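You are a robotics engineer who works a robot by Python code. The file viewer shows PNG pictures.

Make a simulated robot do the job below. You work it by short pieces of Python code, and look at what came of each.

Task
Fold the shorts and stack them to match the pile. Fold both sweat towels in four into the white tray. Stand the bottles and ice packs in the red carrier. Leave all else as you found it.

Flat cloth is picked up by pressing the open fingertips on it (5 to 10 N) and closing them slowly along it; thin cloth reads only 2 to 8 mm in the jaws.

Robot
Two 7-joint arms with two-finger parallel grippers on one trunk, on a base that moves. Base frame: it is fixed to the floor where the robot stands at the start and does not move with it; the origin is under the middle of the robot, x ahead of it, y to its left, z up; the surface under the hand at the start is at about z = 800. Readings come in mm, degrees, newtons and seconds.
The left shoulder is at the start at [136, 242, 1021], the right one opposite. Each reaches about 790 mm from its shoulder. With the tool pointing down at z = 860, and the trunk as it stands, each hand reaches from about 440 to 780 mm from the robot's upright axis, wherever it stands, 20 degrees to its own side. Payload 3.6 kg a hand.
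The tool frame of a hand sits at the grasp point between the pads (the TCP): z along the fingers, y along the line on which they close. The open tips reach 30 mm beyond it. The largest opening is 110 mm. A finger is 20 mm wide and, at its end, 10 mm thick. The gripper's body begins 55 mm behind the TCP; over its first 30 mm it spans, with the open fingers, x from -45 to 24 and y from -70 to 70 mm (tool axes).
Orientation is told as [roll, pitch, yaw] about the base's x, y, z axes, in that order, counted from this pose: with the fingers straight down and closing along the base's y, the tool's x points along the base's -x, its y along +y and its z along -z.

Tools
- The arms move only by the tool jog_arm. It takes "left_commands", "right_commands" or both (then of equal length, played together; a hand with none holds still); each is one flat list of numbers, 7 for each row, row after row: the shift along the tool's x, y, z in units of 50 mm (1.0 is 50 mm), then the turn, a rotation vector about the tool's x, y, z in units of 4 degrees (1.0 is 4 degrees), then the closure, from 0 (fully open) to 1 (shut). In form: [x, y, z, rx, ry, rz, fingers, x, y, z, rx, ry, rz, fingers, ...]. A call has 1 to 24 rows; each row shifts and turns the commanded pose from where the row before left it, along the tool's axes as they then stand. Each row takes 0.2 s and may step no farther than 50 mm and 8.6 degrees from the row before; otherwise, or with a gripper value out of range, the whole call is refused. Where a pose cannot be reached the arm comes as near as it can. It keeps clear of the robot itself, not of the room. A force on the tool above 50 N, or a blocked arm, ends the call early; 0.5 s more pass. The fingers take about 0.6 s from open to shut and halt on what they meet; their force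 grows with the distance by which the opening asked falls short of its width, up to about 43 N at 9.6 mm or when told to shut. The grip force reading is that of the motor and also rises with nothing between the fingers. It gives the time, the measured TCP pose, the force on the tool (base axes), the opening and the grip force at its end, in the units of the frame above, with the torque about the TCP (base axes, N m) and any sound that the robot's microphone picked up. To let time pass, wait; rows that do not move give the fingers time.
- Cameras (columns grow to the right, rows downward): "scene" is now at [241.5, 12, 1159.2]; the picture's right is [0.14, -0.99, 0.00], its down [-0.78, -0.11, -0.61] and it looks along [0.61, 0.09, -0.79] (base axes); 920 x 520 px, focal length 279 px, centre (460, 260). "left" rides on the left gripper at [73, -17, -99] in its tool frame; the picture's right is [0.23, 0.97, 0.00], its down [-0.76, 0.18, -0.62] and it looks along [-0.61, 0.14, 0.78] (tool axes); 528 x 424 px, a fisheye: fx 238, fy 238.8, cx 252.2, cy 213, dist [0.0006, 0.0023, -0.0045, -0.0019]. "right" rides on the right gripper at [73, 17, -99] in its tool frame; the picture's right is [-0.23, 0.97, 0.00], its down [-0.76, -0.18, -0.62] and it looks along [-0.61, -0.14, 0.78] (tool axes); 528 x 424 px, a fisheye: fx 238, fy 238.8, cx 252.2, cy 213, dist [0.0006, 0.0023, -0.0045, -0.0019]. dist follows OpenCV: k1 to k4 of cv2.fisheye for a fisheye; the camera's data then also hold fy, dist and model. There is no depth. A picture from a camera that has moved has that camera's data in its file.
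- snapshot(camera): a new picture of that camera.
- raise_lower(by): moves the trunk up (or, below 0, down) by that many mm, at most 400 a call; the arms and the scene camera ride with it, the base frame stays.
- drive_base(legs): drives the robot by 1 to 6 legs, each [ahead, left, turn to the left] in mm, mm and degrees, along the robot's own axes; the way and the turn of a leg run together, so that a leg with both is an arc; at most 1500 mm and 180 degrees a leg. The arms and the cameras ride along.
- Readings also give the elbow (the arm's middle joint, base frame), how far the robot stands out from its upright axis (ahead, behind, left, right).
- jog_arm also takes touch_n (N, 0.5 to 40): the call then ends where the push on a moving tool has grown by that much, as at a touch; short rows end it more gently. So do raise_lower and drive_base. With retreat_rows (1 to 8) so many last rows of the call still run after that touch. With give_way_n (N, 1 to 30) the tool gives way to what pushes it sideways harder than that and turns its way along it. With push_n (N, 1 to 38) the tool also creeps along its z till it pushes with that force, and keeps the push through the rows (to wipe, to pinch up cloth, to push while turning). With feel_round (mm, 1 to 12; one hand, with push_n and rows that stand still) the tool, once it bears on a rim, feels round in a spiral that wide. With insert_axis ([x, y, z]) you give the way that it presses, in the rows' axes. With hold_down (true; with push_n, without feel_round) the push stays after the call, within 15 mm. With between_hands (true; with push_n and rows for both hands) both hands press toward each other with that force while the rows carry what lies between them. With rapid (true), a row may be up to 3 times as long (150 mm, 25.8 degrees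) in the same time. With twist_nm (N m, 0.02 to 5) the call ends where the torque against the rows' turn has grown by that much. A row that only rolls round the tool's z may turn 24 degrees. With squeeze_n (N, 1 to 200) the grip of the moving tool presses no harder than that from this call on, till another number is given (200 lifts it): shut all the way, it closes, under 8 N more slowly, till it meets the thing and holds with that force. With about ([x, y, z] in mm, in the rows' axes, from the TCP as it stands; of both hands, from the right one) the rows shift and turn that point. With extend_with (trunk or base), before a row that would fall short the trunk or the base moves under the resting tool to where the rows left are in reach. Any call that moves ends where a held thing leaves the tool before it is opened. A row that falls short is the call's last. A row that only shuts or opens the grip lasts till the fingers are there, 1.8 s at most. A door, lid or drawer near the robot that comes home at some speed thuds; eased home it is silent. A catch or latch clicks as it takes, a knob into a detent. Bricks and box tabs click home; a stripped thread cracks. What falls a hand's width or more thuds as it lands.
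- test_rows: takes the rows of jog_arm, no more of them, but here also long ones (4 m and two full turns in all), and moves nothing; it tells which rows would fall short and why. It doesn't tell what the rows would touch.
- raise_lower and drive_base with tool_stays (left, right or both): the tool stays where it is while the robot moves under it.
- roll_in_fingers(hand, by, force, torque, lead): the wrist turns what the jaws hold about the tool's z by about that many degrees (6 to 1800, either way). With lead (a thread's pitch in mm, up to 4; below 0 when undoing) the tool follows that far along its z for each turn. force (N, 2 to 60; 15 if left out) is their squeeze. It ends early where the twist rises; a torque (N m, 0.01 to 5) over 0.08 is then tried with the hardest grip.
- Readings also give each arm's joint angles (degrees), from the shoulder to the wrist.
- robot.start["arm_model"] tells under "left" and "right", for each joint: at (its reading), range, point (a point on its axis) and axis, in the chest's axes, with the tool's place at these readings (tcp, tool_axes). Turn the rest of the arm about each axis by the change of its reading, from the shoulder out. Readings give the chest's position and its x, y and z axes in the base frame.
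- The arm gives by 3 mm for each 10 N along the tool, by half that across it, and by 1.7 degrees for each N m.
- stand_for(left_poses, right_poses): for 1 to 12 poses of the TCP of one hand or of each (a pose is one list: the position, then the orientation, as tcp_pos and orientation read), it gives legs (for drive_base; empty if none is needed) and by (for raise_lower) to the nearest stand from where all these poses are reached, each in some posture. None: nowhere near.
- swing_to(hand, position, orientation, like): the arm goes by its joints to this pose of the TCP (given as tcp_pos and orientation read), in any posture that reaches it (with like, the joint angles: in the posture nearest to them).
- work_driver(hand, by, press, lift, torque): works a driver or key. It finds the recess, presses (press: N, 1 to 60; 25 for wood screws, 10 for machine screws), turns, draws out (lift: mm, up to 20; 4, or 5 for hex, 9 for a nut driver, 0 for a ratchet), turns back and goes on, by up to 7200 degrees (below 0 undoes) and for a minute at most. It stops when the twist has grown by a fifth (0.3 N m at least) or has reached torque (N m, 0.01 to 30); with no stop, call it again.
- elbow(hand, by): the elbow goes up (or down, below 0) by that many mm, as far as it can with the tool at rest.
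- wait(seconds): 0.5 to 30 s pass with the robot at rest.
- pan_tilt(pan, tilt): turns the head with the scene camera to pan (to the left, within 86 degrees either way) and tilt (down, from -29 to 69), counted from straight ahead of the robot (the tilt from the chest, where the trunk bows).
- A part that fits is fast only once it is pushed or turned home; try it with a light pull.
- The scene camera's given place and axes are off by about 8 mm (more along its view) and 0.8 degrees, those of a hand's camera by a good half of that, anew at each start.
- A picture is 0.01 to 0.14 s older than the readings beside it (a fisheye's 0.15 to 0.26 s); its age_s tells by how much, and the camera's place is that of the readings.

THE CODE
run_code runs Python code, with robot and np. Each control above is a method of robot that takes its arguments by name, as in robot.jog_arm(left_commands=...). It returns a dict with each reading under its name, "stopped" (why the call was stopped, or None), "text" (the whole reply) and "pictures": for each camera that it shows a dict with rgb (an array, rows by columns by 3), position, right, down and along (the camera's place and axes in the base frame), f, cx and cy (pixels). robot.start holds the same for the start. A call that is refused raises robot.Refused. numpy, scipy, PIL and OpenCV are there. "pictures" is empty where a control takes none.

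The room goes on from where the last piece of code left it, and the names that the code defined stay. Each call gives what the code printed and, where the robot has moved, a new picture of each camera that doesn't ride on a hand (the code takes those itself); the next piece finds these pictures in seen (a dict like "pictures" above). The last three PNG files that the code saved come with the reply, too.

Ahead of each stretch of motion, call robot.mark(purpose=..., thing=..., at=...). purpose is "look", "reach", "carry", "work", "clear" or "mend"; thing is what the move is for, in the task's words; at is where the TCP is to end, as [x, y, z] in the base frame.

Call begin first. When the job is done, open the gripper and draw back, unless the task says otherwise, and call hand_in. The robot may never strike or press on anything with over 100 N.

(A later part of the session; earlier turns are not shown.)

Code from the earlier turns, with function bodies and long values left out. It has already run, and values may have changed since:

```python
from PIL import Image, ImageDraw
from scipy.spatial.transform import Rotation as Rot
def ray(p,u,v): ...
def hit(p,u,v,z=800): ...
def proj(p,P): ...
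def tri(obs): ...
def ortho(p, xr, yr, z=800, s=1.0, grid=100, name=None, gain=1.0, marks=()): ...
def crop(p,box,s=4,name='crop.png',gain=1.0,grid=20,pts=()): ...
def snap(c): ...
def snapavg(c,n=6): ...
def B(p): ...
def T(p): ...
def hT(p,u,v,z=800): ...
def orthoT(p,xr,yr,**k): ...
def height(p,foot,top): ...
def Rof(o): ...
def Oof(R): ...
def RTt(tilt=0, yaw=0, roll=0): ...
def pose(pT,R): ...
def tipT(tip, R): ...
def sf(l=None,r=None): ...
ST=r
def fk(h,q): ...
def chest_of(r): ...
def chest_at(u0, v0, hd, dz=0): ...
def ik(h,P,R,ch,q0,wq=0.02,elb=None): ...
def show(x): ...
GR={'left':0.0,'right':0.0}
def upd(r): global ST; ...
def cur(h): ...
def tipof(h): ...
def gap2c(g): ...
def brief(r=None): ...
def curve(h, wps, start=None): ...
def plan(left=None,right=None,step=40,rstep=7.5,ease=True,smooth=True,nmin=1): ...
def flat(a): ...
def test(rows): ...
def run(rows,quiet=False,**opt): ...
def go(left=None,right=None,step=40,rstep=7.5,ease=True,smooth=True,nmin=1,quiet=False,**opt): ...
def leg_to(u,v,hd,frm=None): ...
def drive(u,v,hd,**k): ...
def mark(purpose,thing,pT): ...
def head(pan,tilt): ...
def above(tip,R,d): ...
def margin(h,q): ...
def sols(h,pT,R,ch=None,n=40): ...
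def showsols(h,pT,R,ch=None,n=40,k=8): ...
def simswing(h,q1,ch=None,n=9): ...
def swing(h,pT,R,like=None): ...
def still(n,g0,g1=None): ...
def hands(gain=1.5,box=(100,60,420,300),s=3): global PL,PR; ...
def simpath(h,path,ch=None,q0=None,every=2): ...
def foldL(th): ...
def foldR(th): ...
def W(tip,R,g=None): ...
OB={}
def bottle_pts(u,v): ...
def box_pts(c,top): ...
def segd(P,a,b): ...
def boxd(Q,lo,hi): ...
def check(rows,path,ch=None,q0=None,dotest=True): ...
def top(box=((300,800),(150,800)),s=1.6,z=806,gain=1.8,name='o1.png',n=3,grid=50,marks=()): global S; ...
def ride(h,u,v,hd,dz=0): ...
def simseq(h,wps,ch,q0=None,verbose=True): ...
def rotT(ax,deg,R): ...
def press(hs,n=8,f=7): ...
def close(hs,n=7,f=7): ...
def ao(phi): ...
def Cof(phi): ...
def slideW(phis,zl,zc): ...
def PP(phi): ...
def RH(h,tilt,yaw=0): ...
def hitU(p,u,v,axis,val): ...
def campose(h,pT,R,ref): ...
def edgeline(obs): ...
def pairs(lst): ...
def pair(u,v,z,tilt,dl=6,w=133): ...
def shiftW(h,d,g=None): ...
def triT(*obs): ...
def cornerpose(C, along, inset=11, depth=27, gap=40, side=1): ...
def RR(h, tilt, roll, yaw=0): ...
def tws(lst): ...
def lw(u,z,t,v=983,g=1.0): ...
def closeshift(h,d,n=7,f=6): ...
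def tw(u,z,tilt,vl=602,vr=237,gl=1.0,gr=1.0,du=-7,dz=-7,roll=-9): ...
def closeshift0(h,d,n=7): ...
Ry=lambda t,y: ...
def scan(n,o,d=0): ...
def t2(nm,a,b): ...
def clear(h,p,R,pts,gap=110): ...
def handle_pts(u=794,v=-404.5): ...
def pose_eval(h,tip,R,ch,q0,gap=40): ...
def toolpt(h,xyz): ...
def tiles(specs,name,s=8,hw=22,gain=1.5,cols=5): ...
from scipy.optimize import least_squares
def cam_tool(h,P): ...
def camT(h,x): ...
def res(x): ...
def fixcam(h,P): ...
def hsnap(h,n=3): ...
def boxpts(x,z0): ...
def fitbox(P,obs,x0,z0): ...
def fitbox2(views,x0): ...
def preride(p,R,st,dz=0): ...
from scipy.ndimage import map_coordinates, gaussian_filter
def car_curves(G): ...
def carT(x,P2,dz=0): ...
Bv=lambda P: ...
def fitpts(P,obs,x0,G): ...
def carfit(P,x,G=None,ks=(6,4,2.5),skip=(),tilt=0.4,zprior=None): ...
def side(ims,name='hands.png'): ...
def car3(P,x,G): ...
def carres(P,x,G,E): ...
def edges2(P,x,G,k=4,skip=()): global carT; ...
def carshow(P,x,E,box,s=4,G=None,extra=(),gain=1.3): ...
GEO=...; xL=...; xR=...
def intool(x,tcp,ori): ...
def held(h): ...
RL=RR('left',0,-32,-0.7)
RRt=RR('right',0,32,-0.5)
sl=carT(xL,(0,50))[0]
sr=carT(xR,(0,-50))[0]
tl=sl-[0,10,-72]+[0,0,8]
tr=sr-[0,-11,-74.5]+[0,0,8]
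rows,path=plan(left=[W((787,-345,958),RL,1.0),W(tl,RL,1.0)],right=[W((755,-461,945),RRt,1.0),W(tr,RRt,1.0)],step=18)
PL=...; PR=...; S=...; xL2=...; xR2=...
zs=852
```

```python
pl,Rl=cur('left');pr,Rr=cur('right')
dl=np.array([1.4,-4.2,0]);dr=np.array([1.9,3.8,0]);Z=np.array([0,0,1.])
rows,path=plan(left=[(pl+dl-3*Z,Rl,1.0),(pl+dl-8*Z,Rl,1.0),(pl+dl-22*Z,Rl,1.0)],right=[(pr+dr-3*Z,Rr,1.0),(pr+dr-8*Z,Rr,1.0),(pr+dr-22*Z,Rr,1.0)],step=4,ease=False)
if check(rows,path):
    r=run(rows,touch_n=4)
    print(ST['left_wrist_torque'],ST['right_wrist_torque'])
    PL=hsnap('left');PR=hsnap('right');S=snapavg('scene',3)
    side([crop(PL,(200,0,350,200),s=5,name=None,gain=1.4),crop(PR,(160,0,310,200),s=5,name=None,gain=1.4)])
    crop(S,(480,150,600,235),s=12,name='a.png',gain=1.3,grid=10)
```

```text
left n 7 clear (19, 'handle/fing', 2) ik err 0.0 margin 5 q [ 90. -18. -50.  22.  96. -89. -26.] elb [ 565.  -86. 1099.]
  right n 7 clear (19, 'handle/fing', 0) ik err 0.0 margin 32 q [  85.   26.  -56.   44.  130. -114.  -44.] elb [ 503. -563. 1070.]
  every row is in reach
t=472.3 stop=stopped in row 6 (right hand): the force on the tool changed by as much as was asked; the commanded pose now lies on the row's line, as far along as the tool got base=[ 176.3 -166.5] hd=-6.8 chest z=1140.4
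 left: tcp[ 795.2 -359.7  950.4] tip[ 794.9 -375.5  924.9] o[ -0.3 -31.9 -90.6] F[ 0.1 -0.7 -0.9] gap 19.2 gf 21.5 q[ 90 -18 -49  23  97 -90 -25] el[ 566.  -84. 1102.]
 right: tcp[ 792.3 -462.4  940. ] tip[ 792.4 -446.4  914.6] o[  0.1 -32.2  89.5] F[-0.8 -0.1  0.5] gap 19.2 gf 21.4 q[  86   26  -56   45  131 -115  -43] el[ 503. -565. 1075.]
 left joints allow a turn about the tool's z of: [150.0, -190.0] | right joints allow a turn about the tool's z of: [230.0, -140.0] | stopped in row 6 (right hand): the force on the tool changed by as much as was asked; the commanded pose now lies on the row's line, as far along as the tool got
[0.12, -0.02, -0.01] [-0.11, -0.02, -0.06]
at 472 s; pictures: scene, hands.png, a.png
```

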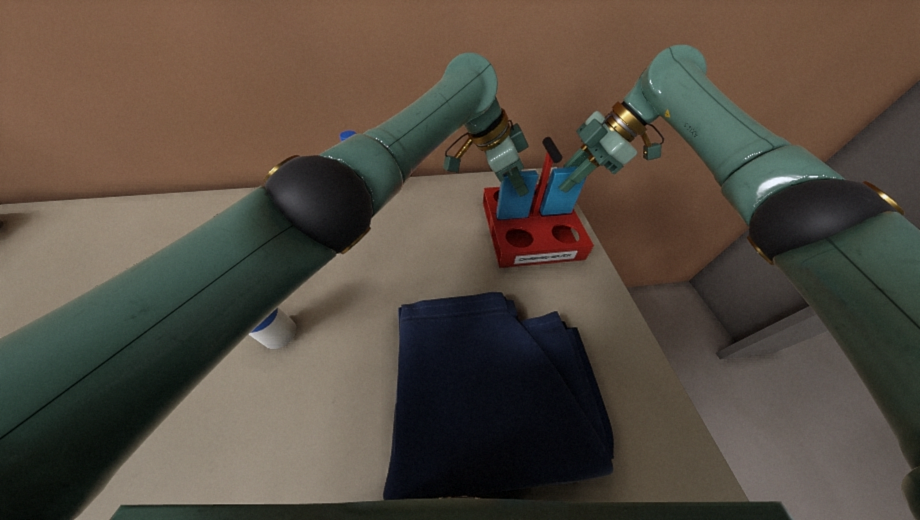

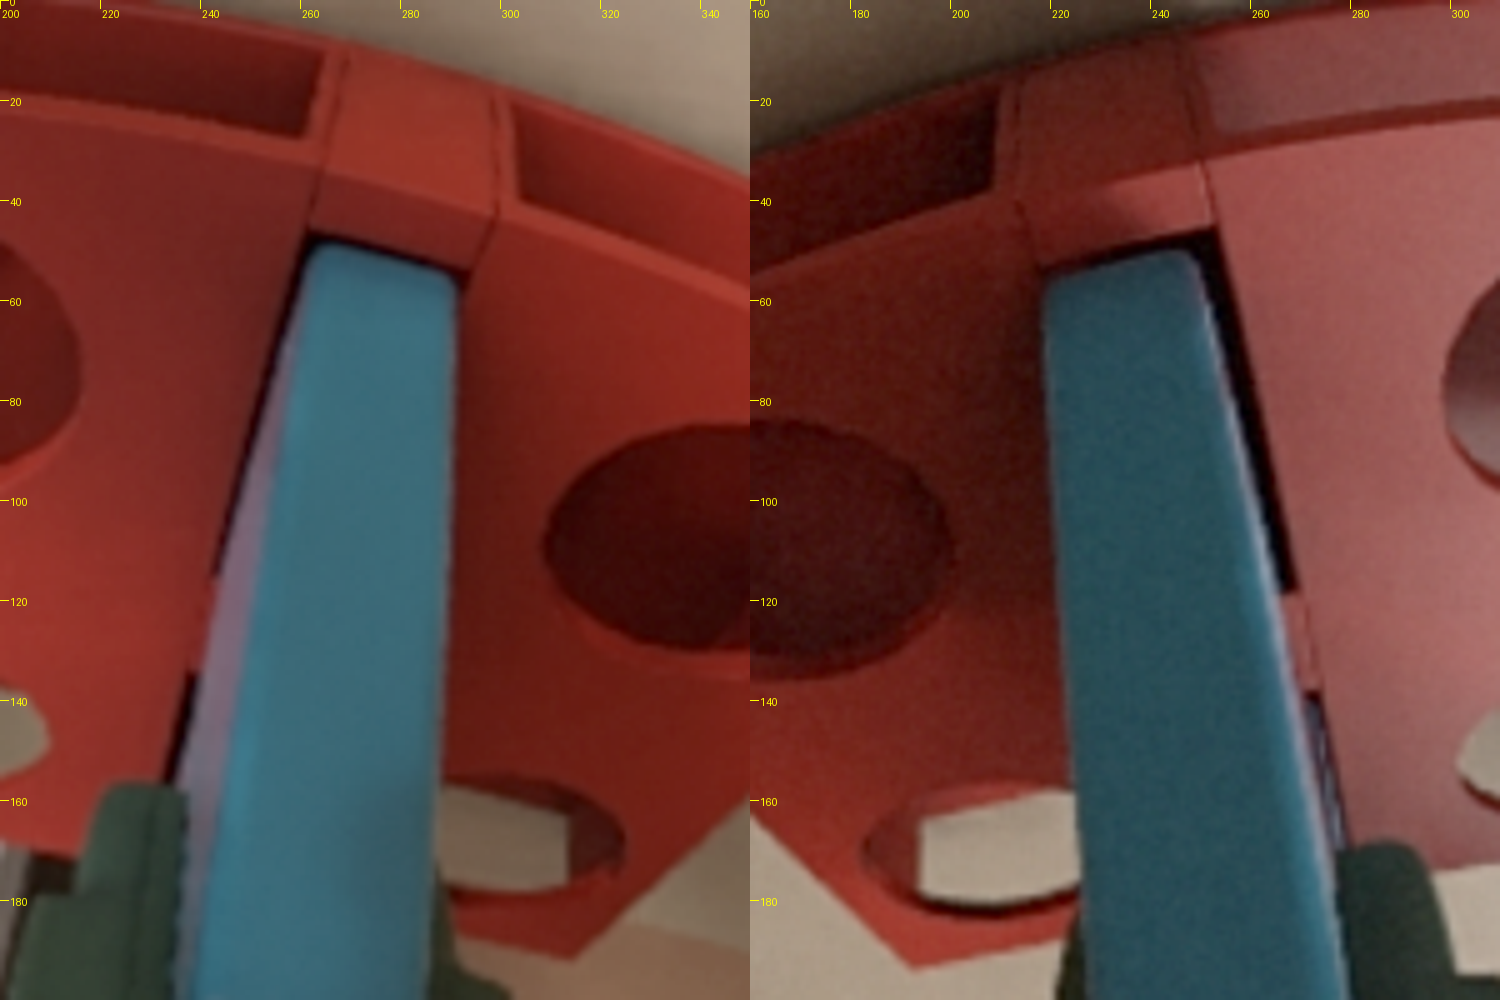

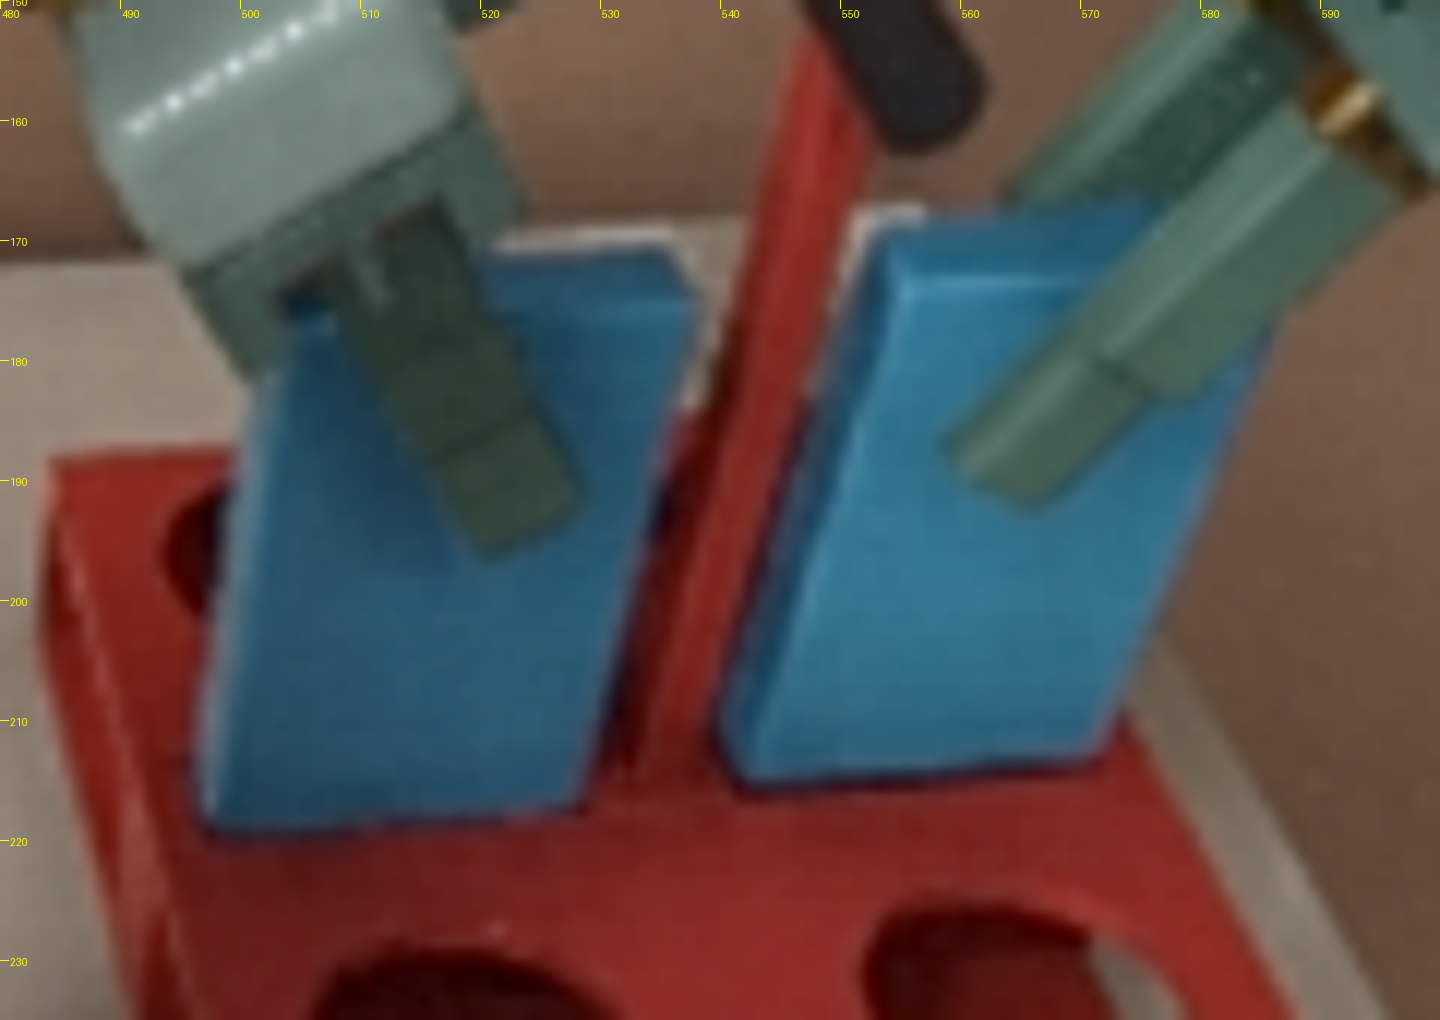

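```python
pl,Rl=cur('left');pr,Rr=cur('right')
dl=np.array([-0.2,0,0]);dr=np.array([-1.7,-0.2,0])
rows,path=plan(left=[(pl+dl,Rl,1.0),(pl+dl-4*Z,Rl,1.0),(pl+dl-55*Z,Rl,1.0)],right=[(pr+dr+0.3*Z,Rr,1.0),(pr+dr-4*Z,Rr,1.0),(pr+dr-55*Z,Rr,1.0)],step=2,ease=False,smooth=False)
def mk(h,ds,g=None):
    R=cur(h)[1];return np.array([[*(R.T@B(np.array(d,float))/50),0,0,0,GR[h] if g is None else g] for d in ds])
rows={'left':mk('left',[dl,-2*Z,-3*Z]+[-5*Z]*10),'right':mk('right',[dr+0.3*Z,-2*Z,-3*Z]+[-5*Z]*10)}
print(test(rows))
r=run(rows,touch_n=5)
print(ST['left_wrist_torque'],ST['right_wrist_torque'])
PL=hsnap('left');PR=hsnap('right');S=snapavg('scene',3)
side([crop(PL,(200,0,350,250),s=4,name=None,gain=1.4),crop(PR,(160,0,310,250),s=4,name=None,gain=1.4)])
crop(S,(480,150,600,235),s=12,name='a.png',gain=1.3,grid=10)
```

```text
every row is in reach
t=475.5 stop=stopped in row 13 (left hand): the force on the tool changed by as much as was asked; the commanded pose now lies on the row's line, as far along as the tool got base=[ 176.3 -166.5] hd=-6.8 chest z=1139.7
 left: tcp[ 794.9 -359.9  907. ] tip[ 794.6 -375.7  881.5] o[ -0.2 -31.9 -90.6] F[-0.6  0.3 -0.3] gap 19.2 gf 21.2 q[ 89 -20 -51  16  96 -84 -33] el[ 558.  -96. 1093.]
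 right: tcp[ 789.9 -463.3  895.4] tip[ 790.  -447.2  870.1] o[  0.1 -32.4  89.6] F[-0.4  0.3  0.1] gap 19.2 gf 21.9 q[  81   26  -55   43  127 -111  -48] el[ 499. -561. 1053.]
 left joints allow a turn about the tool's z of: [140.0, -210.0] | right joints allow a turn about the tool's z of: [230.0, -130.0] | stopped in row 13 (left hand): the force on the tool changed by as much as was asked; the commanded pose now lies on the row's line, as far along as the tool got
[0.07, -0.01, -0.01] [-0.06, 0.0, -0.04]
at 475 s; pictures: scene, hands.png, a.png
```

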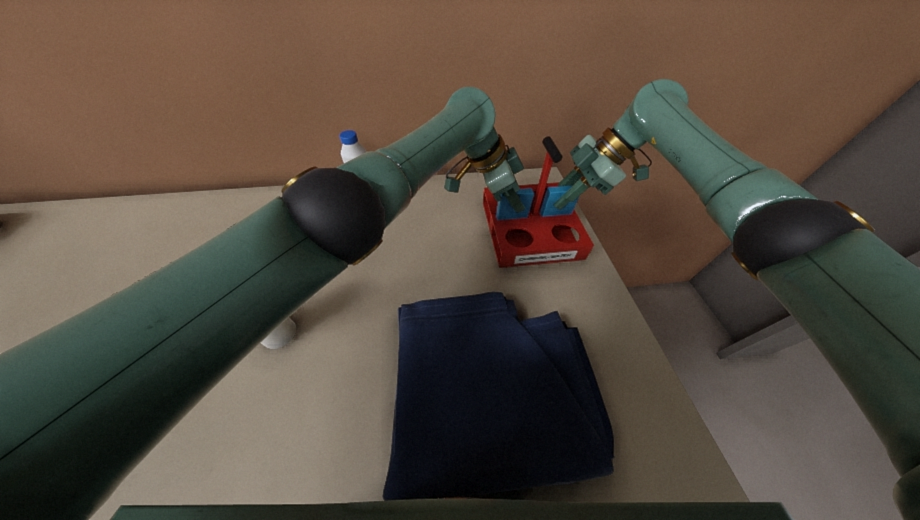

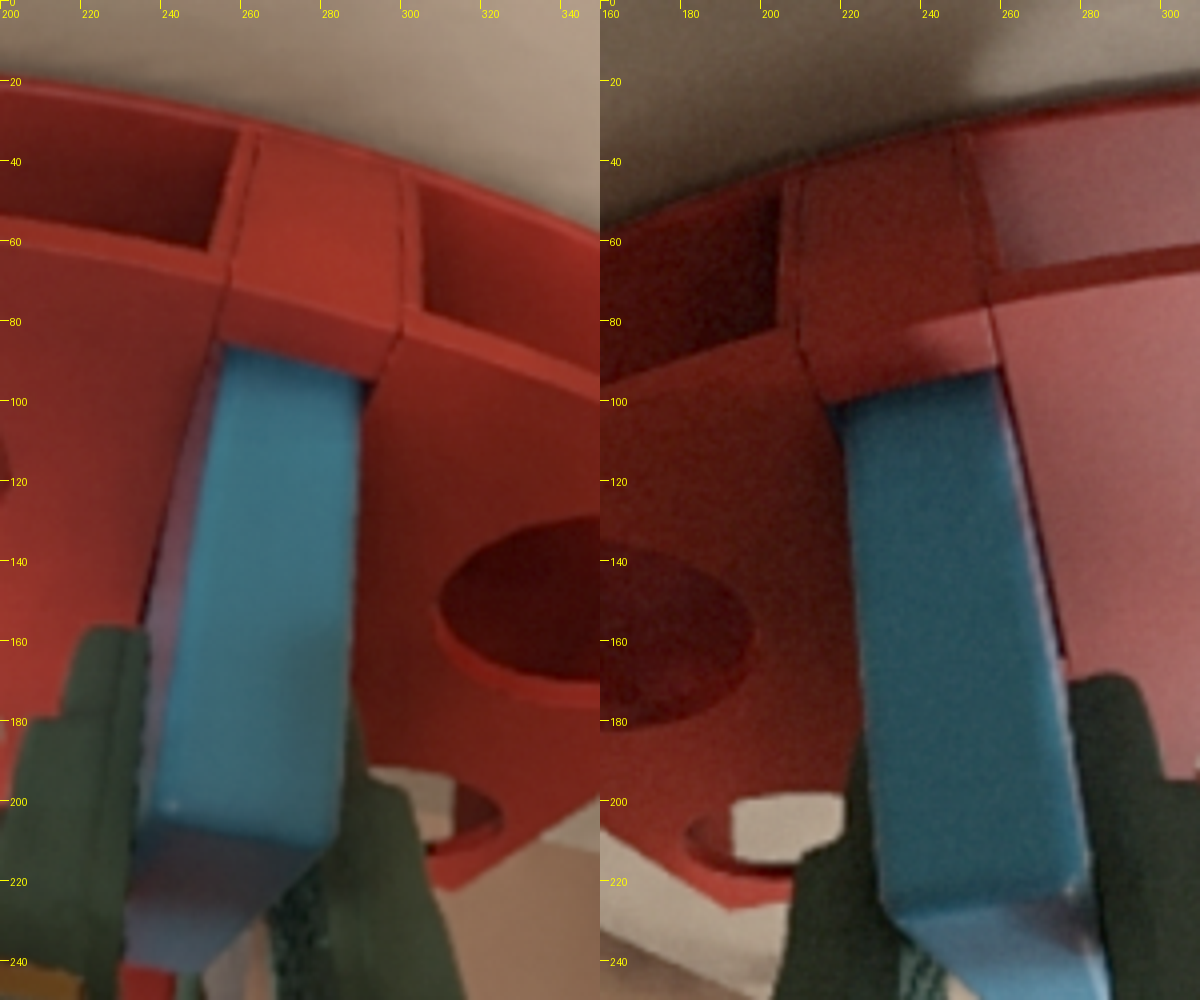

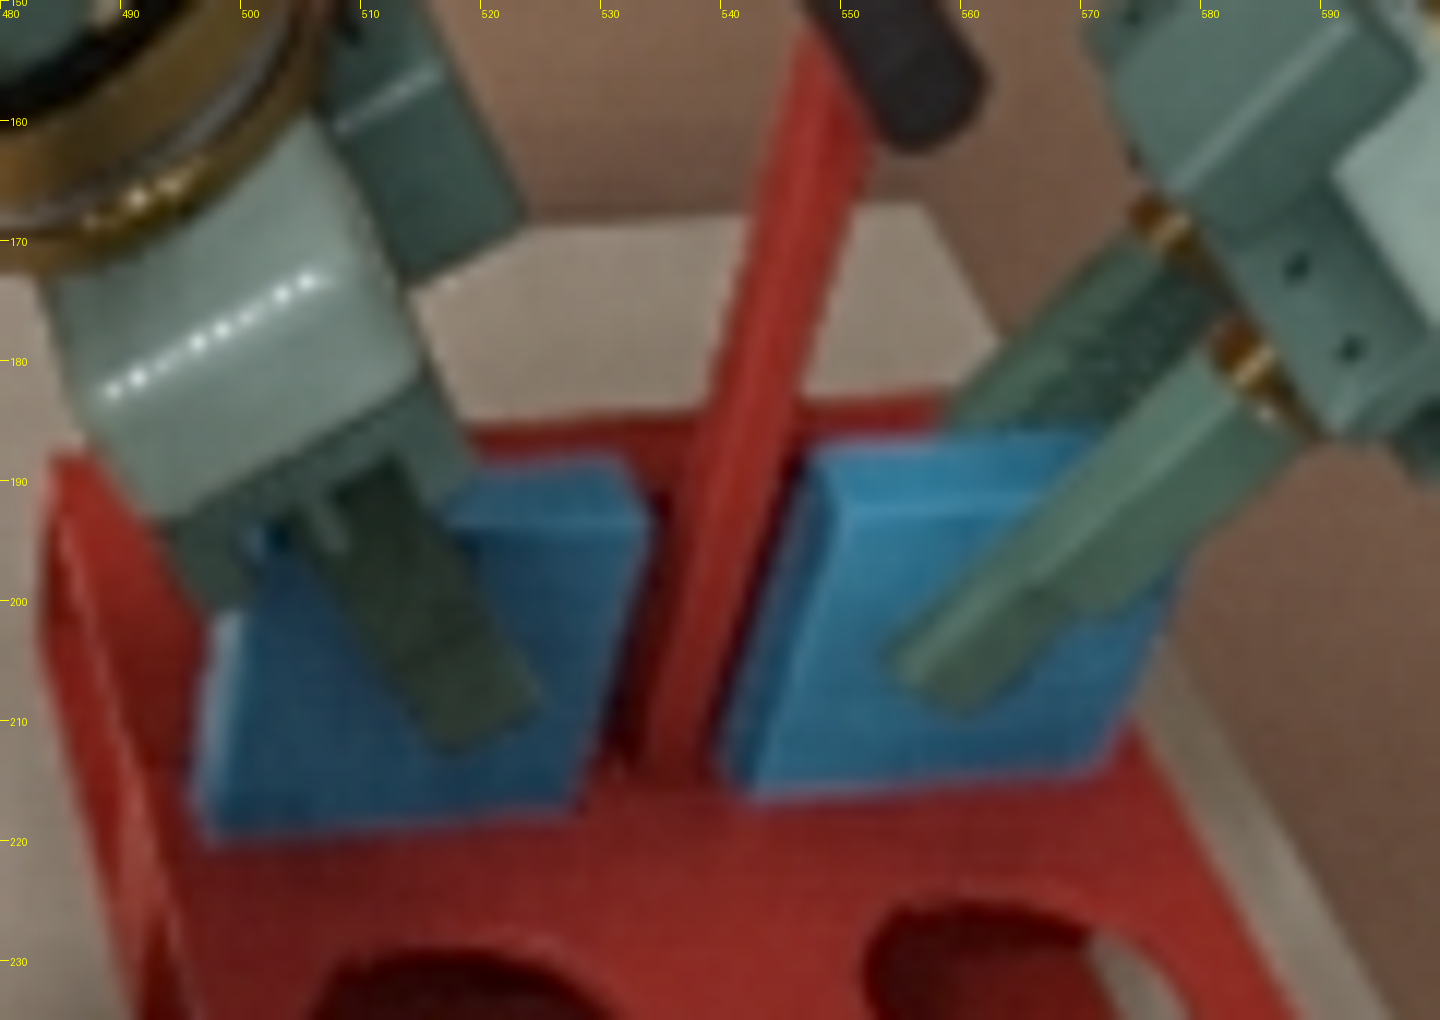

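```python
g=gap2c(42)
mark('clear','ice packs',W((795,-344,935),RL)[0])
run({'left':mk('left',[0*Z],g),'right':mk('right',[0*Z],g)})
OB['iL']=box_pts([(784,-327),(804,-327),(804,-397),(784,-397)],912);OB['iR']=box_pts([(781,-426),(801,-426),(801,-496),(781,-496)],912)
Rb2=RTt(35,-15);g7=gap2c(70)
wl=[W((795,-345,935),RL,g),W((812,-255,1000),RTt(33,-70),g),W((880,-80,1020),RTt(35,-35),g7),W((932,0,995),Rb2,g7)]
wr=[W((790,-478,924),RRt,g),W((745,-540,995),RTt(33,75),g),W((650,-600,1050),RTt(35,52),g7),W((600,-615,1060),RTt(35,45),g7)]
rows,path=plan(left=wl,right=wr,step=40,rstep=7.5)
ok=check(rows,path);simpath('left',path,every=3);simpath('right',path,every=3)
```

```text
t=476.3 stop=None base=[ 176.3 -166.5] hd=-6.8 chest z=1140.6
 left: tcp[ 794.8 -359.5  906.3] tip[ 794.5 -375.4  880.8] o[ -0.3 -31.9 -90.6] F[ 0.1 -0.8  0.1] gap 42.2 gf 0.1 q[ 88 -21 -46  15  91 -84 -33] el[ 557.  -97. 1093.]
 right: tcp[ 790.3 -463.4  895.2] tip[ 790.3 -447.3  869.9] o[  0.2 -32.4  89.6] F[-0.4  0.2  0.4] gap 42.2 gf 0.0 q[  81   25  -55   43  127 -111  -49] el[ 500. -560. 1054.]
 left joints allow a turn about the tool's z of: [140.0, -210.0] | right joints allow a turn about the tool's z of: [230.0, -130.0]
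  left n 13 clear (0, 'iL/fing', 0) ik err 0.1 margin 7 q [  81.   29.  -44.   72.   79. -100.   49.] elb [ 579.  165. 1061.]
  right n 13 clear (0, 'iR/fing', 0) ik err 0.0 margin 22 q [ 81.  87. -50. 105. 142. -96.  -3.] elb [ 240. -729. 1141.]
  every row is in reach
   left 0 [ 795. -351.  925.] [ 86. -16. -46.  27.  92. -90. -25.] e 0.1 elb [ 567.  -76. 1079.]
   left 3 [ 801. -272. 1011.] [  83.    3.  -47.   63.   98. -104.   10.] e 0.0 elb [ 594.   22. 1062.]
   left 6 [ 826. -166. 1038.] [  82.   18.  -46.   80.   96. -106.   32.] e 0.0 elb [ 593.  107. 1057.]
   left 9 [ 870.  -63. 1044.] [  82.   28.  -44.   81.   90. -105.   43.] e 0.0 elb [ 582.  158. 1061.]
   left 12 [ 915.    4. 1020.] [  81.   29.  -44.   72.   79. -100.   49.] e 0.0 elb [ 579.  165. 1061.]
   right 0 [ 790. -473.  913.] [  83.   26.  -55.   42.  129. -113.  -47.] e 0.0 elb [ 501. -563. 1063.]
   right 3 [ 761. -537. 1001.] [  88.   40.  -55.   57.  138. -119.  -30.] e 0.0 elb [ 462. -627. 1094.]
   right 6 [ 698. -586. 1050.] [  86.   59.  -53.   79.  141. -112.  -15.] e 0.0 elb [ 383. -690. 1107.]
   right 9 [ 635. -615. 1076.] [  83.   76.  -51.   95.  141. -102.   -6.] e 0.0 elb [ 299. -722. 1124.]
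   right 12 [ 588. -627. 1085.] [ 81.  87. -50. 105. 142. -96.  -3.] e 0.0 elb [ 240. -729. 1141.]
at 477 s; pictures: scene
```

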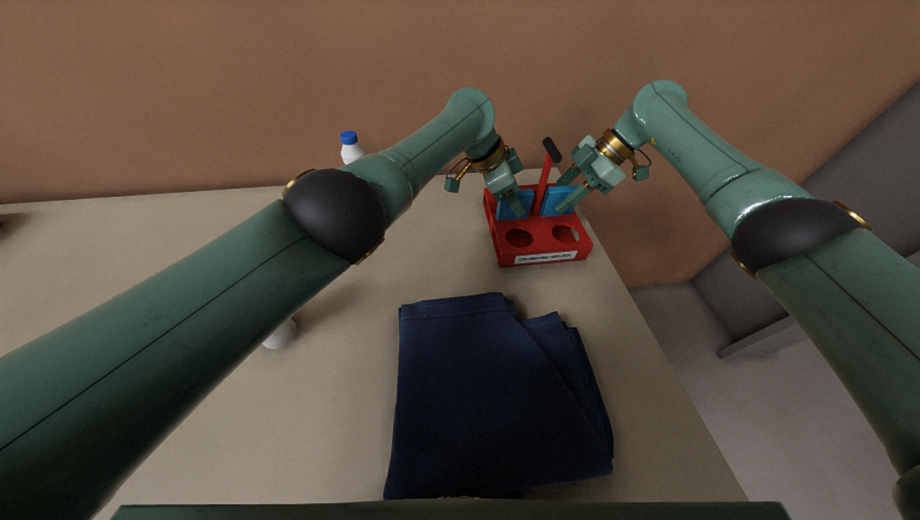

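```python
Rb1=RTt(35,-65);d=np.array([np.cos(np.radians(-65)),np.sin(np.radians(-65)),0])
c1=np.array([598,111,957.]);ax=d*np.sin(np.radians(35))-Z*np.cos(np.radians(35))
wl=[W((795,-345,935),RL,g),W((770,-240,1000),RTt(33,-82),g),W((660,20,1025),RTt(35,-70),g7),W(c1-45*ax,Rb1,g7)]
rows,path=plan(left=wl,right=wr,step=42,rstep=7.5)
k2={k:OB.pop(k) for k in ('iL','iR')}
ok=check(rows,path);q=simpath('left',path,every=3);OB.update(k2)
ch=chest_of(ST);b1p=OB.pop('b1')
Rp=RTt(35,-35);d2=np.array([np.cos(np.radians(-35)),np.sin(np.radians(-35)),0])
simseq('left',[wl[-1],W(c1+12*ax,Rb1),W(c1+12*ax+90*Z,Rb1),W((660,-250,1040),RTt(35,-45)),W((733,-465,1020),Rp),W((733,-465,955),Rp)],ch,q)
OB['b1']=b1p
```

```text
left n 16 clear (27, 'b1/fing', 15) ik err 0.1 margin 7 q [ 59. 111. -50. 130. 142. -63. -27.] elb [ 273.  368. 1213.]
  right n 16 clear (30, 'handle/fing', 0) ik err 0.0 margin 22 q [ 81.  87. -50. 105. 142. -96.  -3.] elb [ 240. -729. 1141.]
  every row is in reach
   left 0 [ 795. -351.  926.] [ 86. -16. -46.  27.  92. -90. -25.] e 0.1 elb [ 567.  -75. 1080.]
   left 3 [ 781. -265. 1010.] [  82.    5.  -47.   67.  104. -107.    6.] e 0.0 elb [ 593.   34. 1055.]
   left 6 [ 743. -155. 1036.] [  78.   26.  -45.   95.  115. -111.   21.] e 0.0 elb [ 579.  150. 1044.]
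   left 9 [ 693.  -40. 1047.] [  71.   48.  -38.  114.  124. -109.   25.] e 0.0 elb [ 520.  260. 1048.]
   left 12 [ 636.   68. 1046.] [ 51.  76. -20. 125. 132. -95.  11.] e 0.0 elb [ 404.  353. 1089.]
   left 15 [ 580.  150. 1018.] [ 59. 111. -50. 130. 142. -63. -27.] e 0.0 elb [ 273.  368. 1213.]
  left 0 [594. 120. 972.] [ 54. 103. -51. 132. 127. -56. -21.] err 0.0 m 12 (203, 'pile/fing') elb [ 310.  374. 1185.] wr [ 548.  219. 1127.]
  left 1 [ 594.  120. 1062.] [ 58. 104. -36. 130. 143. -73. -11.] err 0.0 m 12 (211, 'pile/fing') elb [ 303.  373. 1194.] wr [ 548.  219. 1217.]
  left 2 [ 648. -238. 1065.] [  96.   20.  -68.  116.  100. -109.   88.] err 0.1 m 7 (168, 'handle/fing') elb [ 602.  109. 1120.] wr [ 571. -161. 1220.]
  left 3 [ 719. -455. 1045.] [110. -21. -89.  52.  94. -80.  72.] err 4.0 m 2 (10, 'handle/fing') elb [ 552. -107. 1179.] wr [ 628. -385. 1198.]
  left 4 [ 719. -455.  980.] [101. -21. -90.  53.  84. -77.  74.] err 3.7 m 2 (7, 'handle/fing') elb [ 555. -107. 1135.] wr [ 629. -387. 1134.]
at 477 s; pictures: scene
```

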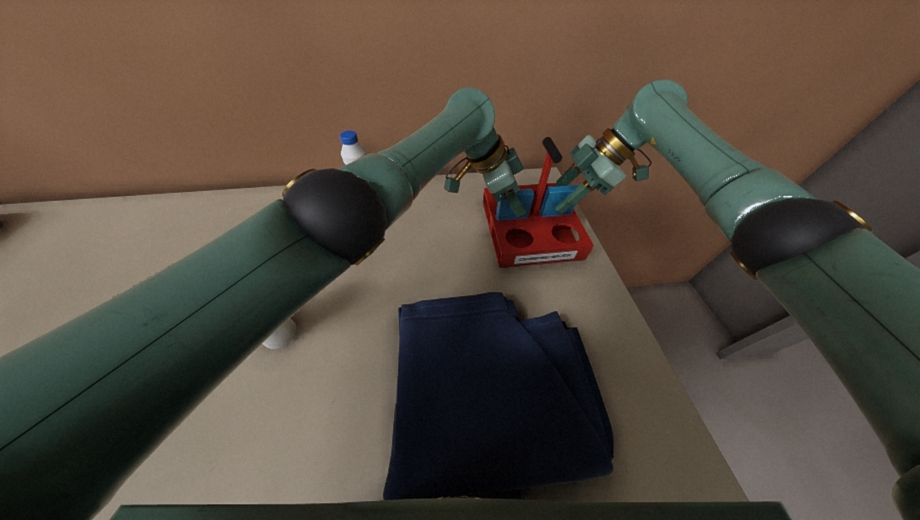

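```python
def axis(R): return T(R[:,2])
SB=(175,170,0);chB=chest_at(*SB,4)
c1=np.array([598,111,957.]);c2=np.array([962,-8,957.])
Rb1=RTt(35,-50);Rb2=RTt(35,20)
pL=W(c1-45*axis(Rb1)+55*Z,Rb1)[0];pR=W(c2-45*axis(Rb2)+55*Z,Rb2)[0]
tL=preride(pL,Rb1,SB);tR=preride(pR,Rb2,SB);print(tL[0],tR[0])
wl=[W((795,-345,935),RL,g),W((760,-290,1005),RTt(33,-80),g),(*tL,g7)]
wr=[W((790,-478,924),RRt,g),W((815,-510,1010),RTt(33,68),g),(*tR,g7)]
rows,path=plan(left=wl,right=wr,step=40,rstep=7.5)
k2={k:OB.pop(k) for k in ('iL','iR')}
ok=check(rows,path);q1=simpath('left',path,every=3);q2=simpath('right',path,every=3);OB.update(k2)
b0=T([*ST['robot x, y, heading'][:2],0])
def ridecheck(st,poses,qs,dz=4,n=8,gap=70):
    x,y,a=ST['robot x, y, heading'];b0=T([x,y,0]);h0=a+14
    for h in poses:
        w=(1e9,)
        for s in np.linspace(0,1,n+1):
            stt=(b0[0]+(st[0]-b0[0])*s,b0[1]+(st[1]-b0[1])*s,h0+(st[2]-h0)*s);Q=Rot.from_euler('z',stt[2]-h0,degrees=True).as_matrix()
            p=Q@(poses[h][0]-b0)+[stt[0],stt[1],0];R=Q@poses[h][1];qq,e,a_,pts=ik(h,B(p),R,chest_at(*stt,dz),qs[h],wq=0.05);w=min(w,(*clear(h,p,R,pts,gap),round(s,2)))
        print(' ride',h,w)
ridecheck(SB,{'left':tL,'right':tR},{'left':q1,'right':q2},n=16)
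kk={k:OB.pop(k) for k in ('b1','b2')}
simseq('left',[(pL,Rb1),W(c1-45*axis(Rb1),Rb1),W(c1+12*axis(Rb1),Rb1)],chB,q1)
simseq('right',[(pR,Rb2),W(c2-45*axis(Rb2),Rb2),W(c2+12*axis(Rb2),Rb2)],chB,q2)
OB.update(kk)
```

```text
[ 565.8 -239.2 1073.4] [ 894.8 -446.2 1073.4]
  left n 13 clear (29, 'handle/fing', 0) ik err 0.1 margin 7 q [  95.   18.  -65.  128.  107. -113.   91.] elb [ 603.  100. 1117.]
  right n 13 clear (31, 'handle/fing', 0) ik err 0.0 margin 30 q [101.  22. -68.  52.  97. -86.  33.] elb [ 520. -544. 1150.]
  every row is in reach
   left 0 [ 795. -350.  925.] [ 86. -16. -46.  28.  92. -90. -25.] e 0.1 elb [ 567.  -73. 1078.]
   left 3 [ 775. -289. 1013.] [  83.    2.  -48.   66.  102. -106.    8.] e 0.0 elb [ 592.   17. 1059.]
   left 6 [ 720. -259. 1049.] [  83.   12.  -52.   91.  105. -109.   35.] e 0.0 elb [ 596.   71. 1058.]
   left 9 [ 645. -244. 1068.] [  87.   18.  -57.  112.  106. -111.   63.] e 0.0 elb [ 598.  102. 1077.]
   left 12 [ 566. -239. 1073.] [  95.   18.  -65.  128.  107. -113.   91.] e 0.0 elb [ 603.  100. 1117.]
   right 0 [ 790. -474.  913.] [  83.   26.  -55.   42.  129. -113.  -47.] e 0.0 elb [ 501. -564. 1063.]
   right 3 [ 800. -520. 1014.] [  93.   32.  -55.   44.  133. -117.  -31.] e 0.0 elb [ 493. -591. 1112.]
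   right 6 [ 826. -521. 1052.] [  95.   34.  -57.   51.  124. -104.  -13.] e 0.0 elb [ 487. -601. 1126.]
   right 9 [ 860. -495. 1069.] [ 98.  31. -62.  56. 110. -92.  10.] e 0.0 elb [ 496. -589. 1136.]
   right 12 [ 895. -446. 1073.] [101.  22. -68.  52.  97. -86.  33.] e 0.0 elb [ 520. -544. 1150.]
 ride left (76, 'b1/fing', np.float64(0.81))
 ride right (65, 'handle/cam', np.float64(0.06))
  left 0 [ 570.  144. 1018.] [  86.   20.  -68.  132.   97. -112.   90.] err 0.0 m 12 (227, 'b4/upper') elb [ 561.  489. 1067.] wr [ 500.  227. 1174.]
  left 1 [591. 119. 972.] [  78.   17.  -71.  126.   85. -109.   82.] err 0.0 m 13 (197, 'pile/fing') elb [ 552.  471. 1024.] wr [ 521.  202. 1127.]
  right 0 [ 922.  -23. 1018.] [ 96.  25. -70.  58.  92. -80.  34.] err 0.0 m 46 (224, 'pile/upper') elb [ 562. -181. 1119.] wr [ 819.  -60. 1174.]
  right 1 [952. -12. 972.] [ 94.  15. -70.  40.  90. -72.  23.] err 0.0 m 38 (207, 'pile/upper') elb [ 573. -133. 1106.] wr [ 850.  -49. 1127.]
at 477 s; pictures: scene
```

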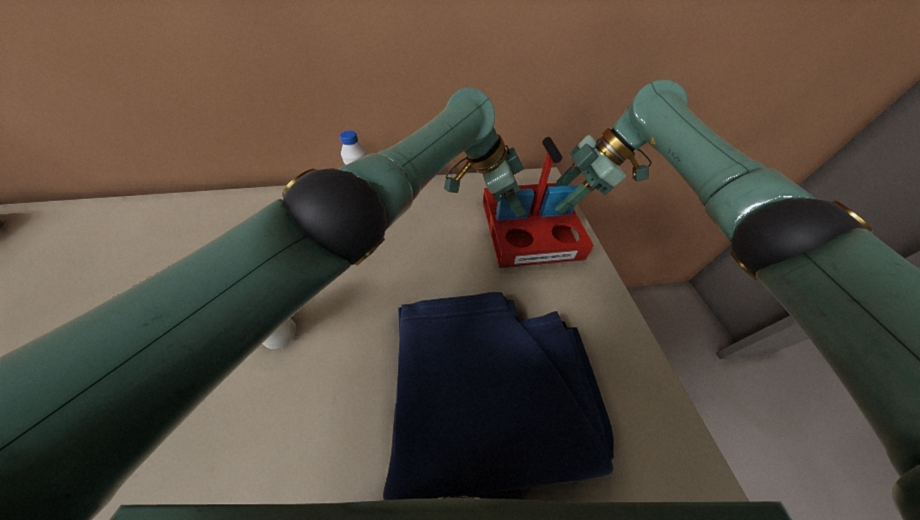

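```python
r=run(rows)
if not r['stopped']:
    mark('reach','bottles',W(c1+12*axis(Rb1),Rb1)[0])
    r=drive(172,170,0)
if not r['stopped']:
    rows,path=plan(left=[W(c1-45*axis(Rb1),Rb1,g7)],right=[W(c2-45*axis(Rb2),Rb2,g7)],step=25)
    if check(rows,path):
        run(rows);snap('left')
        PL=hsnap('left');PR=hsnap('right');S=snapavg('scene',3)
        side([crop(PL,(170,0,350,240),s=5,name=None,gain=1.3),crop(PR,(160,0,340,240),s=5,name=None,gain=1.3)])
```

```text
t=480.3 stop=None base=[ 176.2 -166.5] hd=-6.8 chest z=1140.6
 left: tcp[ 565.7 -238.8 1073.3] tip[ 575.1 -253.2 1048.7] o[  0.  -35.  -56.8] F[-0.1 -0.8  0.4] gap 70.7 gf 0.0 q[  96   19  -65  128  107 -112   91] el[ 603.  102. 1121.]
 right: tcp[ 894.6 -445.1 1073.4] tip[ 911.4 -441.4 1048.9] o[ -0.5 -35.2  13.4] F[-0.2  0.   0.6] gap 68.5 gf 0.1 q[102  23 -69  53  97 -86  34] el[ 519. -546. 1150.]
 left joints allow a turn about the tool's z of: [280.0, -80.0] | right joints allow a turn about the tool's z of: [140.0, -200.0]
t=482.9 stop=None base=[170.4 169.9] hd=-0.5 chest z=1140.6
 left: tcp[ 568.3  141.1 1073.1] tip[ 579.2  127.8 1048.5] o[  0.  -35.  -50.3] F[ 0.  -0.2  0.5] gap 70.7 gf 0.1 q[  96   19  -65  128  107 -112   91] el[ 567.  485. 1121.]
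 right: tcp[ 918.2  -26.8 1073.3] tip[ 934.5  -21.1 1048.8] o[ -0.5 -35.2  19.9] F[-0.2  0.1  0.3] gap 68.5 gf 0.1 q[102  23 -69  53  97 -86  34] el[ 557. -169. 1150.]
  left n 4 clear (27, 'b1/fing', 3) ik err 0.0 margin 13 q [  86.   20.  -69.  131.   96. -111.   89.] elb [ 558.  491. 1070.]
  right n 4 clear (27, 'b2/fing', 3) ik err 0.0 margin 46 q [ 96.  23. -70.  54.  93. -80.  32.] elb [ 556. -170. 1121.]
  every row is in reach
t=485.1 stop=None base=[170.4 169.9] hd=-0.5 chest z=1140.8
 left: tcp[ 570.4  143.6 1018.5] tip[581.5 130.4 993.9] o[  0.  -35.  -49.8] F[ 0.1 -0.3  0.3] gap 70.7 gf 0.0 q[  87   20  -69  131   96 -111   89] el[ 558.  491. 1072.]
 right: tcp[ 921.   -22.  1018.7] tip[937.2 -16.1 994.2] o[  0.1 -35.2  19.9] F[-0.3  0.   0.4] gap 68.5 gf 0.1 q[ 96  23 -69  55  92 -80  32] el[ 556. -172. 1120.]
 left joints allow a turn about the tool's z of: [270.0, -80.0] | right joints allow a turn about the tool's z of: [140.0, -200.0]
at 485 s; pictures: scene, hands.png
```

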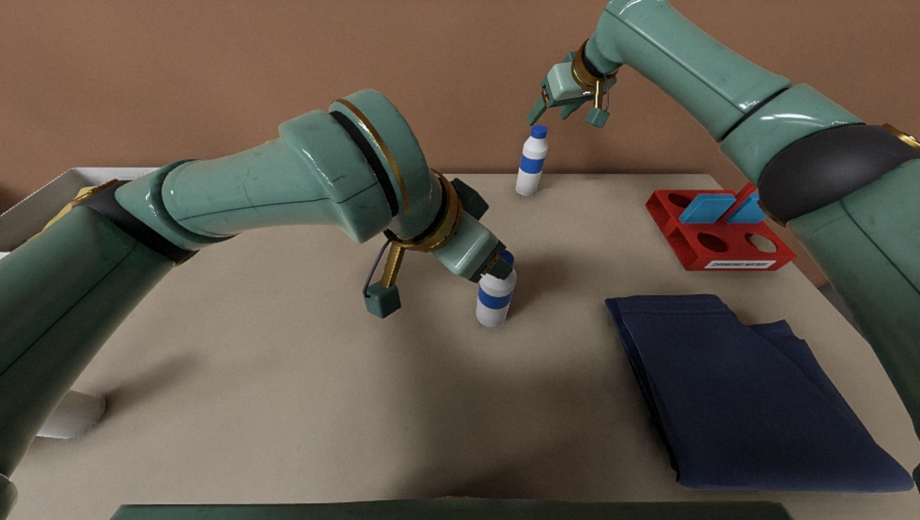

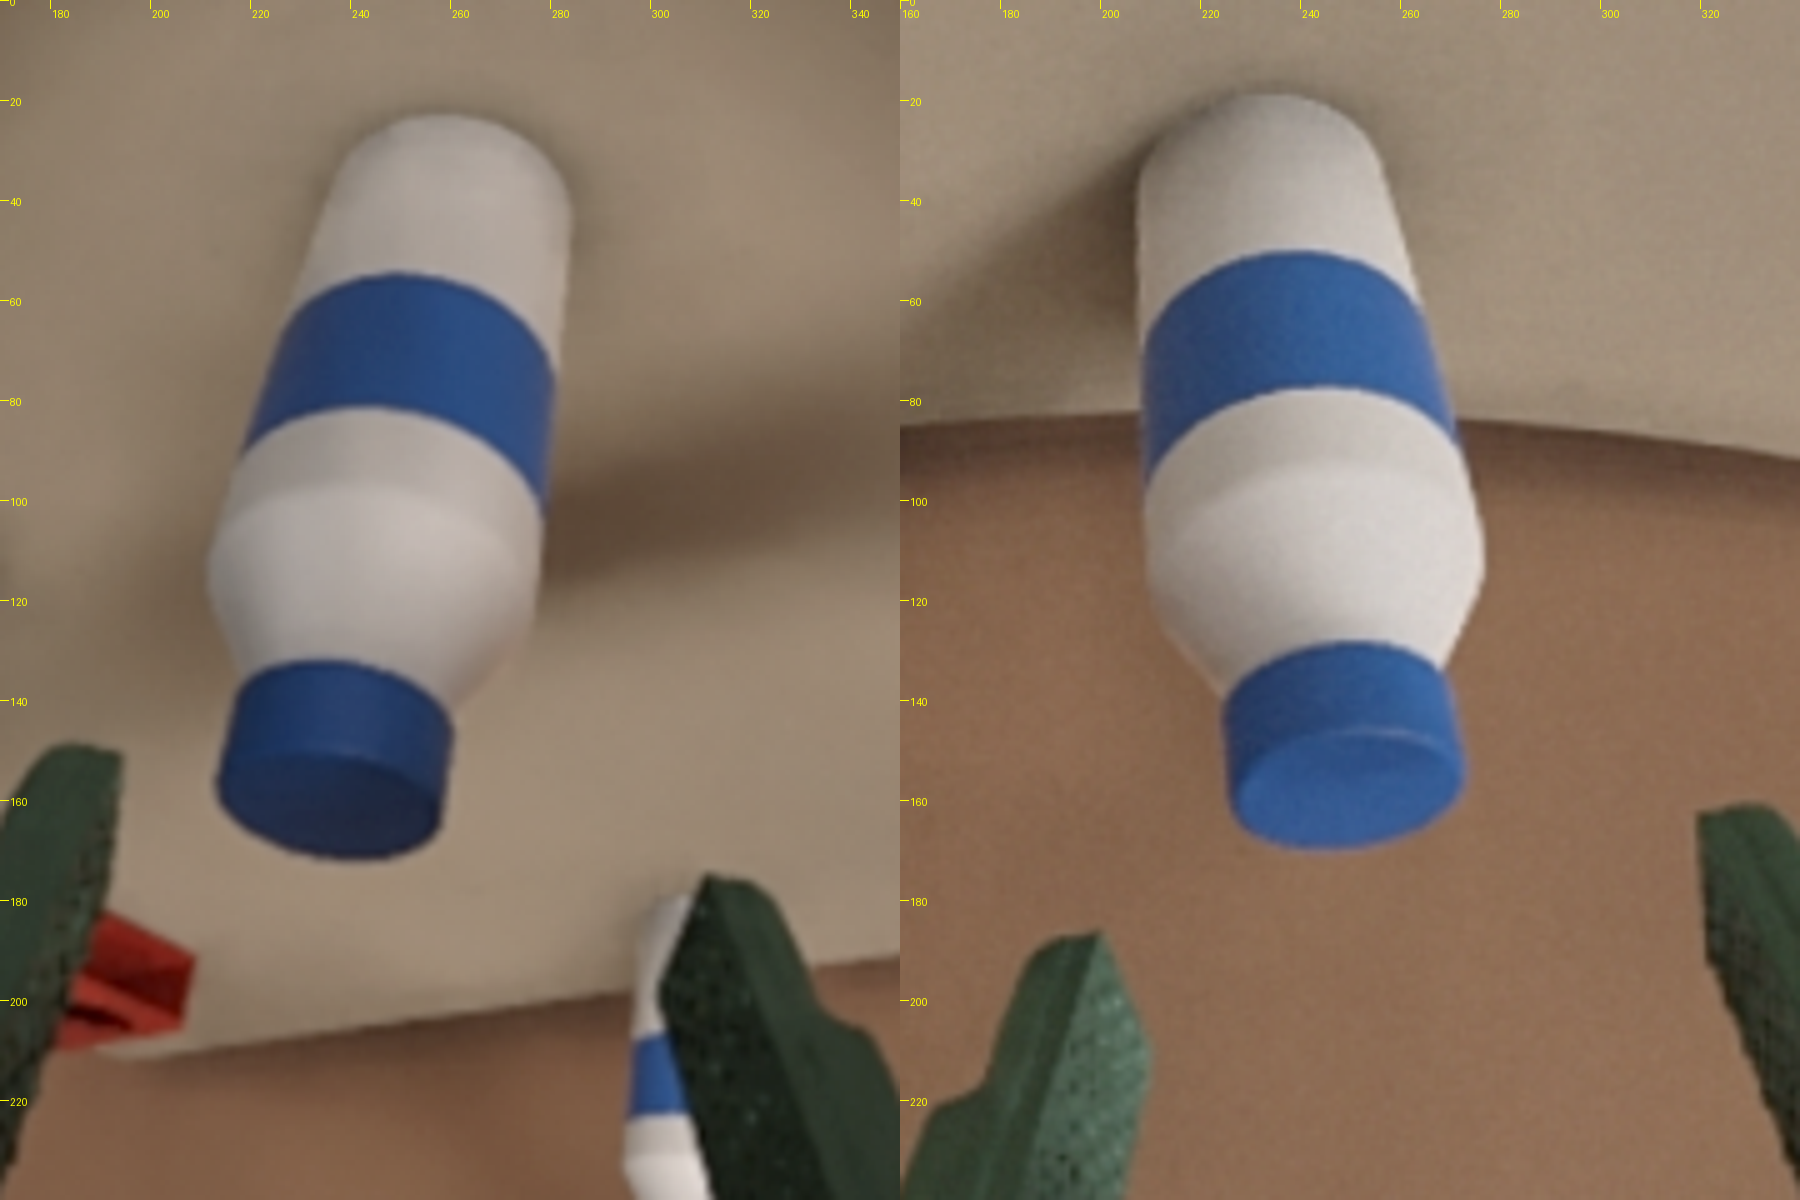

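```python
BG=np.array([26.5,62,102,17.5,146,165.])  # r, label low, label high, cap r, cap low, cap top
def bot3(P,x,G):
    r,z1,z2,rc,z3,z4=G;Rb=Rot.from_euler('xy',x[3:5],degrees=True).as_matrix();c=Rb.T@(T(P['position'])-x[:3]);a0=np.arctan2(c[1],c[0]);D=np.hypot(c[0],c[1])
    X=[];Tn=[];nm=[]
    def arc(rr,z,angs,n):
        for t in angs: X.append([rr*np.cos(t),rr*np.sin(t),z]);Tn.append([-np.sin(t),np.cos(t),0]);nm.append(n)
    ab=np.arccos(r/D);ac=np.arccos(rc/D)
    arc(r,1,a0+np.linspace(-.85,.85,15)*ab,'bot');arc(r,z1,a0+np.linspace(-.85,.85,15)*ab,'l1');arc(r,z2,a0+np.linspace(-.85,.85,15)*ab,'l2')
    arc(rc,z3,a0+np.linspace(-.85,.85,11)*ac,'c1');arc(rc,z4,a0+np.pi+np.linspace(-.85,.85,13)*(np.pi-ac),'c2')
    for s in (-1,1):
        for z in np.r_[np.linspace(10,z1-6,8),np.linspace(z1+5,z2-5,8)]: X.append([r*np.cos(a0+s*ab),r*np.sin(a0+s*ab),z]);Tn.append([0,0,1]);nm.append('side')
        for z in np.linspace(z3+4,z4-4,4): X.append([rc*np.cos(a0+s*ac),rc*np.sin(a0+s*ac),z]);Tn.append([0,0,1]);nm.append('cs')
    return np.array(X)@Rb.T+x[:3],np.array(Tn)@Rb.T,nm
def botedges(P,x,G,k=4,skip=()):
    X,Tn,nm=bot3(P,x,G);a=proj(P,Bv(X));t=proj(P,Bv(X+Tn))-a;n=np.c_[-t[:,1],t[:,0]];n/=np.linalg.norm(n,axis=1)[:,None]+1e-9
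    im=gaussian_filter(P['rgb'].astype(float),(0.6,0.6,0));s=np.arange(-k-2,k+2.01,0.25);out=[]
    for i in range(len(X)):
        if nm[i] in skip or a[i].min()<3: continue
        pts=a[i]+s[:,None]*n[i];c=np.stack([map_coordinates(im[...,ch],[pts[:,1]-.5,pts[:,0]-.5],order=1,mode='nearest') for ch in range(3)],1)
        if ((c[:,1]>c[:,0]*1.06+2)&(c[:,1]>c[:,2]*1.03)).any(): continue
        g=np.linalg.norm(c[4:]-c[:-4],axis=1)[6:-6];j=g.argmax()
        if g[j]<5 or j in (0,len(g)-1): continue
        w=np.clip(g-0.6*g[j],0,None)*(np.abs(np.arange(len(g))-j)<6);off=(w*s[8:-8]).sum()/w.sum()
        out.append((i,*(a[i]+off*n[i]),*n[i]))
    return np.array(out)
def botres(P,x,G,E):
    a=proj(P,Bv(bot3(P,x,G)[0][E[:,0].astype(int)]));return ((a-E[:,1:3])*E[:,3:5]).sum(1)
def botfit(P,x,ks=(8,5,3),tilt=0.4,skip=(),G=None):
    G=BG if G is None else G;x=np.r_[x,0,0] if len(x)==3 else np.array(x,float)
    for k in ks:
        E=botedges(P,x,G,k,skip);o=least_squares(lambda y:np.r_[botres(P,y,G,E),y[3:]/tilt*0.6],x,loss='soft_l1',f_scale=0.5,x_scale='jac');x=o.x
    print('bot',x.round(1).tolist(),'n',len(E),'med',np.median(np.abs(o.fun)).round(2));return x
def botshow(P,x,box,s=4,G=None,gain=1.3,I=None):
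    G=BG if G is None else G;I=I or crop(P,box,s=s,name=None,gain=gain);D=ImageDraw.Draw(I)
    for u,v in proj(P,Bv(bot3(P,x,G)[0])): c,r=(u-box[0])*s,(v-box[1])*s;D.ellipse([c-1.5,r-1.5,c+1.5,r+1.5],fill=(255,255,0))
    return I
def botinit(P,z0,bpx,tpx,H=165):
    a=hT(P,*tpx,z0+H);return np.array([a[0],a[1],z0,0,0])
yL=botinit(PL,806,None,(236,161));yR=botinit(PR,796,None,(249.5,158));print(yL,yR)
def arcs(P,y,pxs):
    c=T(P['position']);d=c[:2]-y[:2];d/=np.linalg.norm(d);out=[]
    for px,rr in pxs:
        p=y[:2]+d*rr;a=hT(P,*px,800);t=np.linalg.norm(p-c[:2])/np.linalg.norm(a[:2]-c[:2]);out.append(round(c[2]+(800-c[2])*t-y[2],1))
    print(out)
arcs(PL,yL,[((261,23),26.5),((253,55),26.5),((247,81.5),26.5),((244,96.5),26.5),((239,132),17.5),((237,151),17.5)])
arcs(PR,yR,[((232,19),26.5),((237,50),26.5),((241,77.5),26.5),((243,93),26.5),((248,128.5),17.5),((249,146.5),17.5)])
```

```text
[591.9 103.7 806.    0.    0. ] [958.  -16.3 796.    0.    0. ]
[np.float64(-3.7), np.float64(64.8), np.float64(103.9), np.float64(121.9), np.float64(150.0), np.float64(166.5)]
[np.float64(-1.9), np.float64(65.5), np.float64(106.0), np.float64(124.2), np.float64(151.2), np.float64(166.3)]
at 485 s; pictures: none, as the robot has not moved
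```

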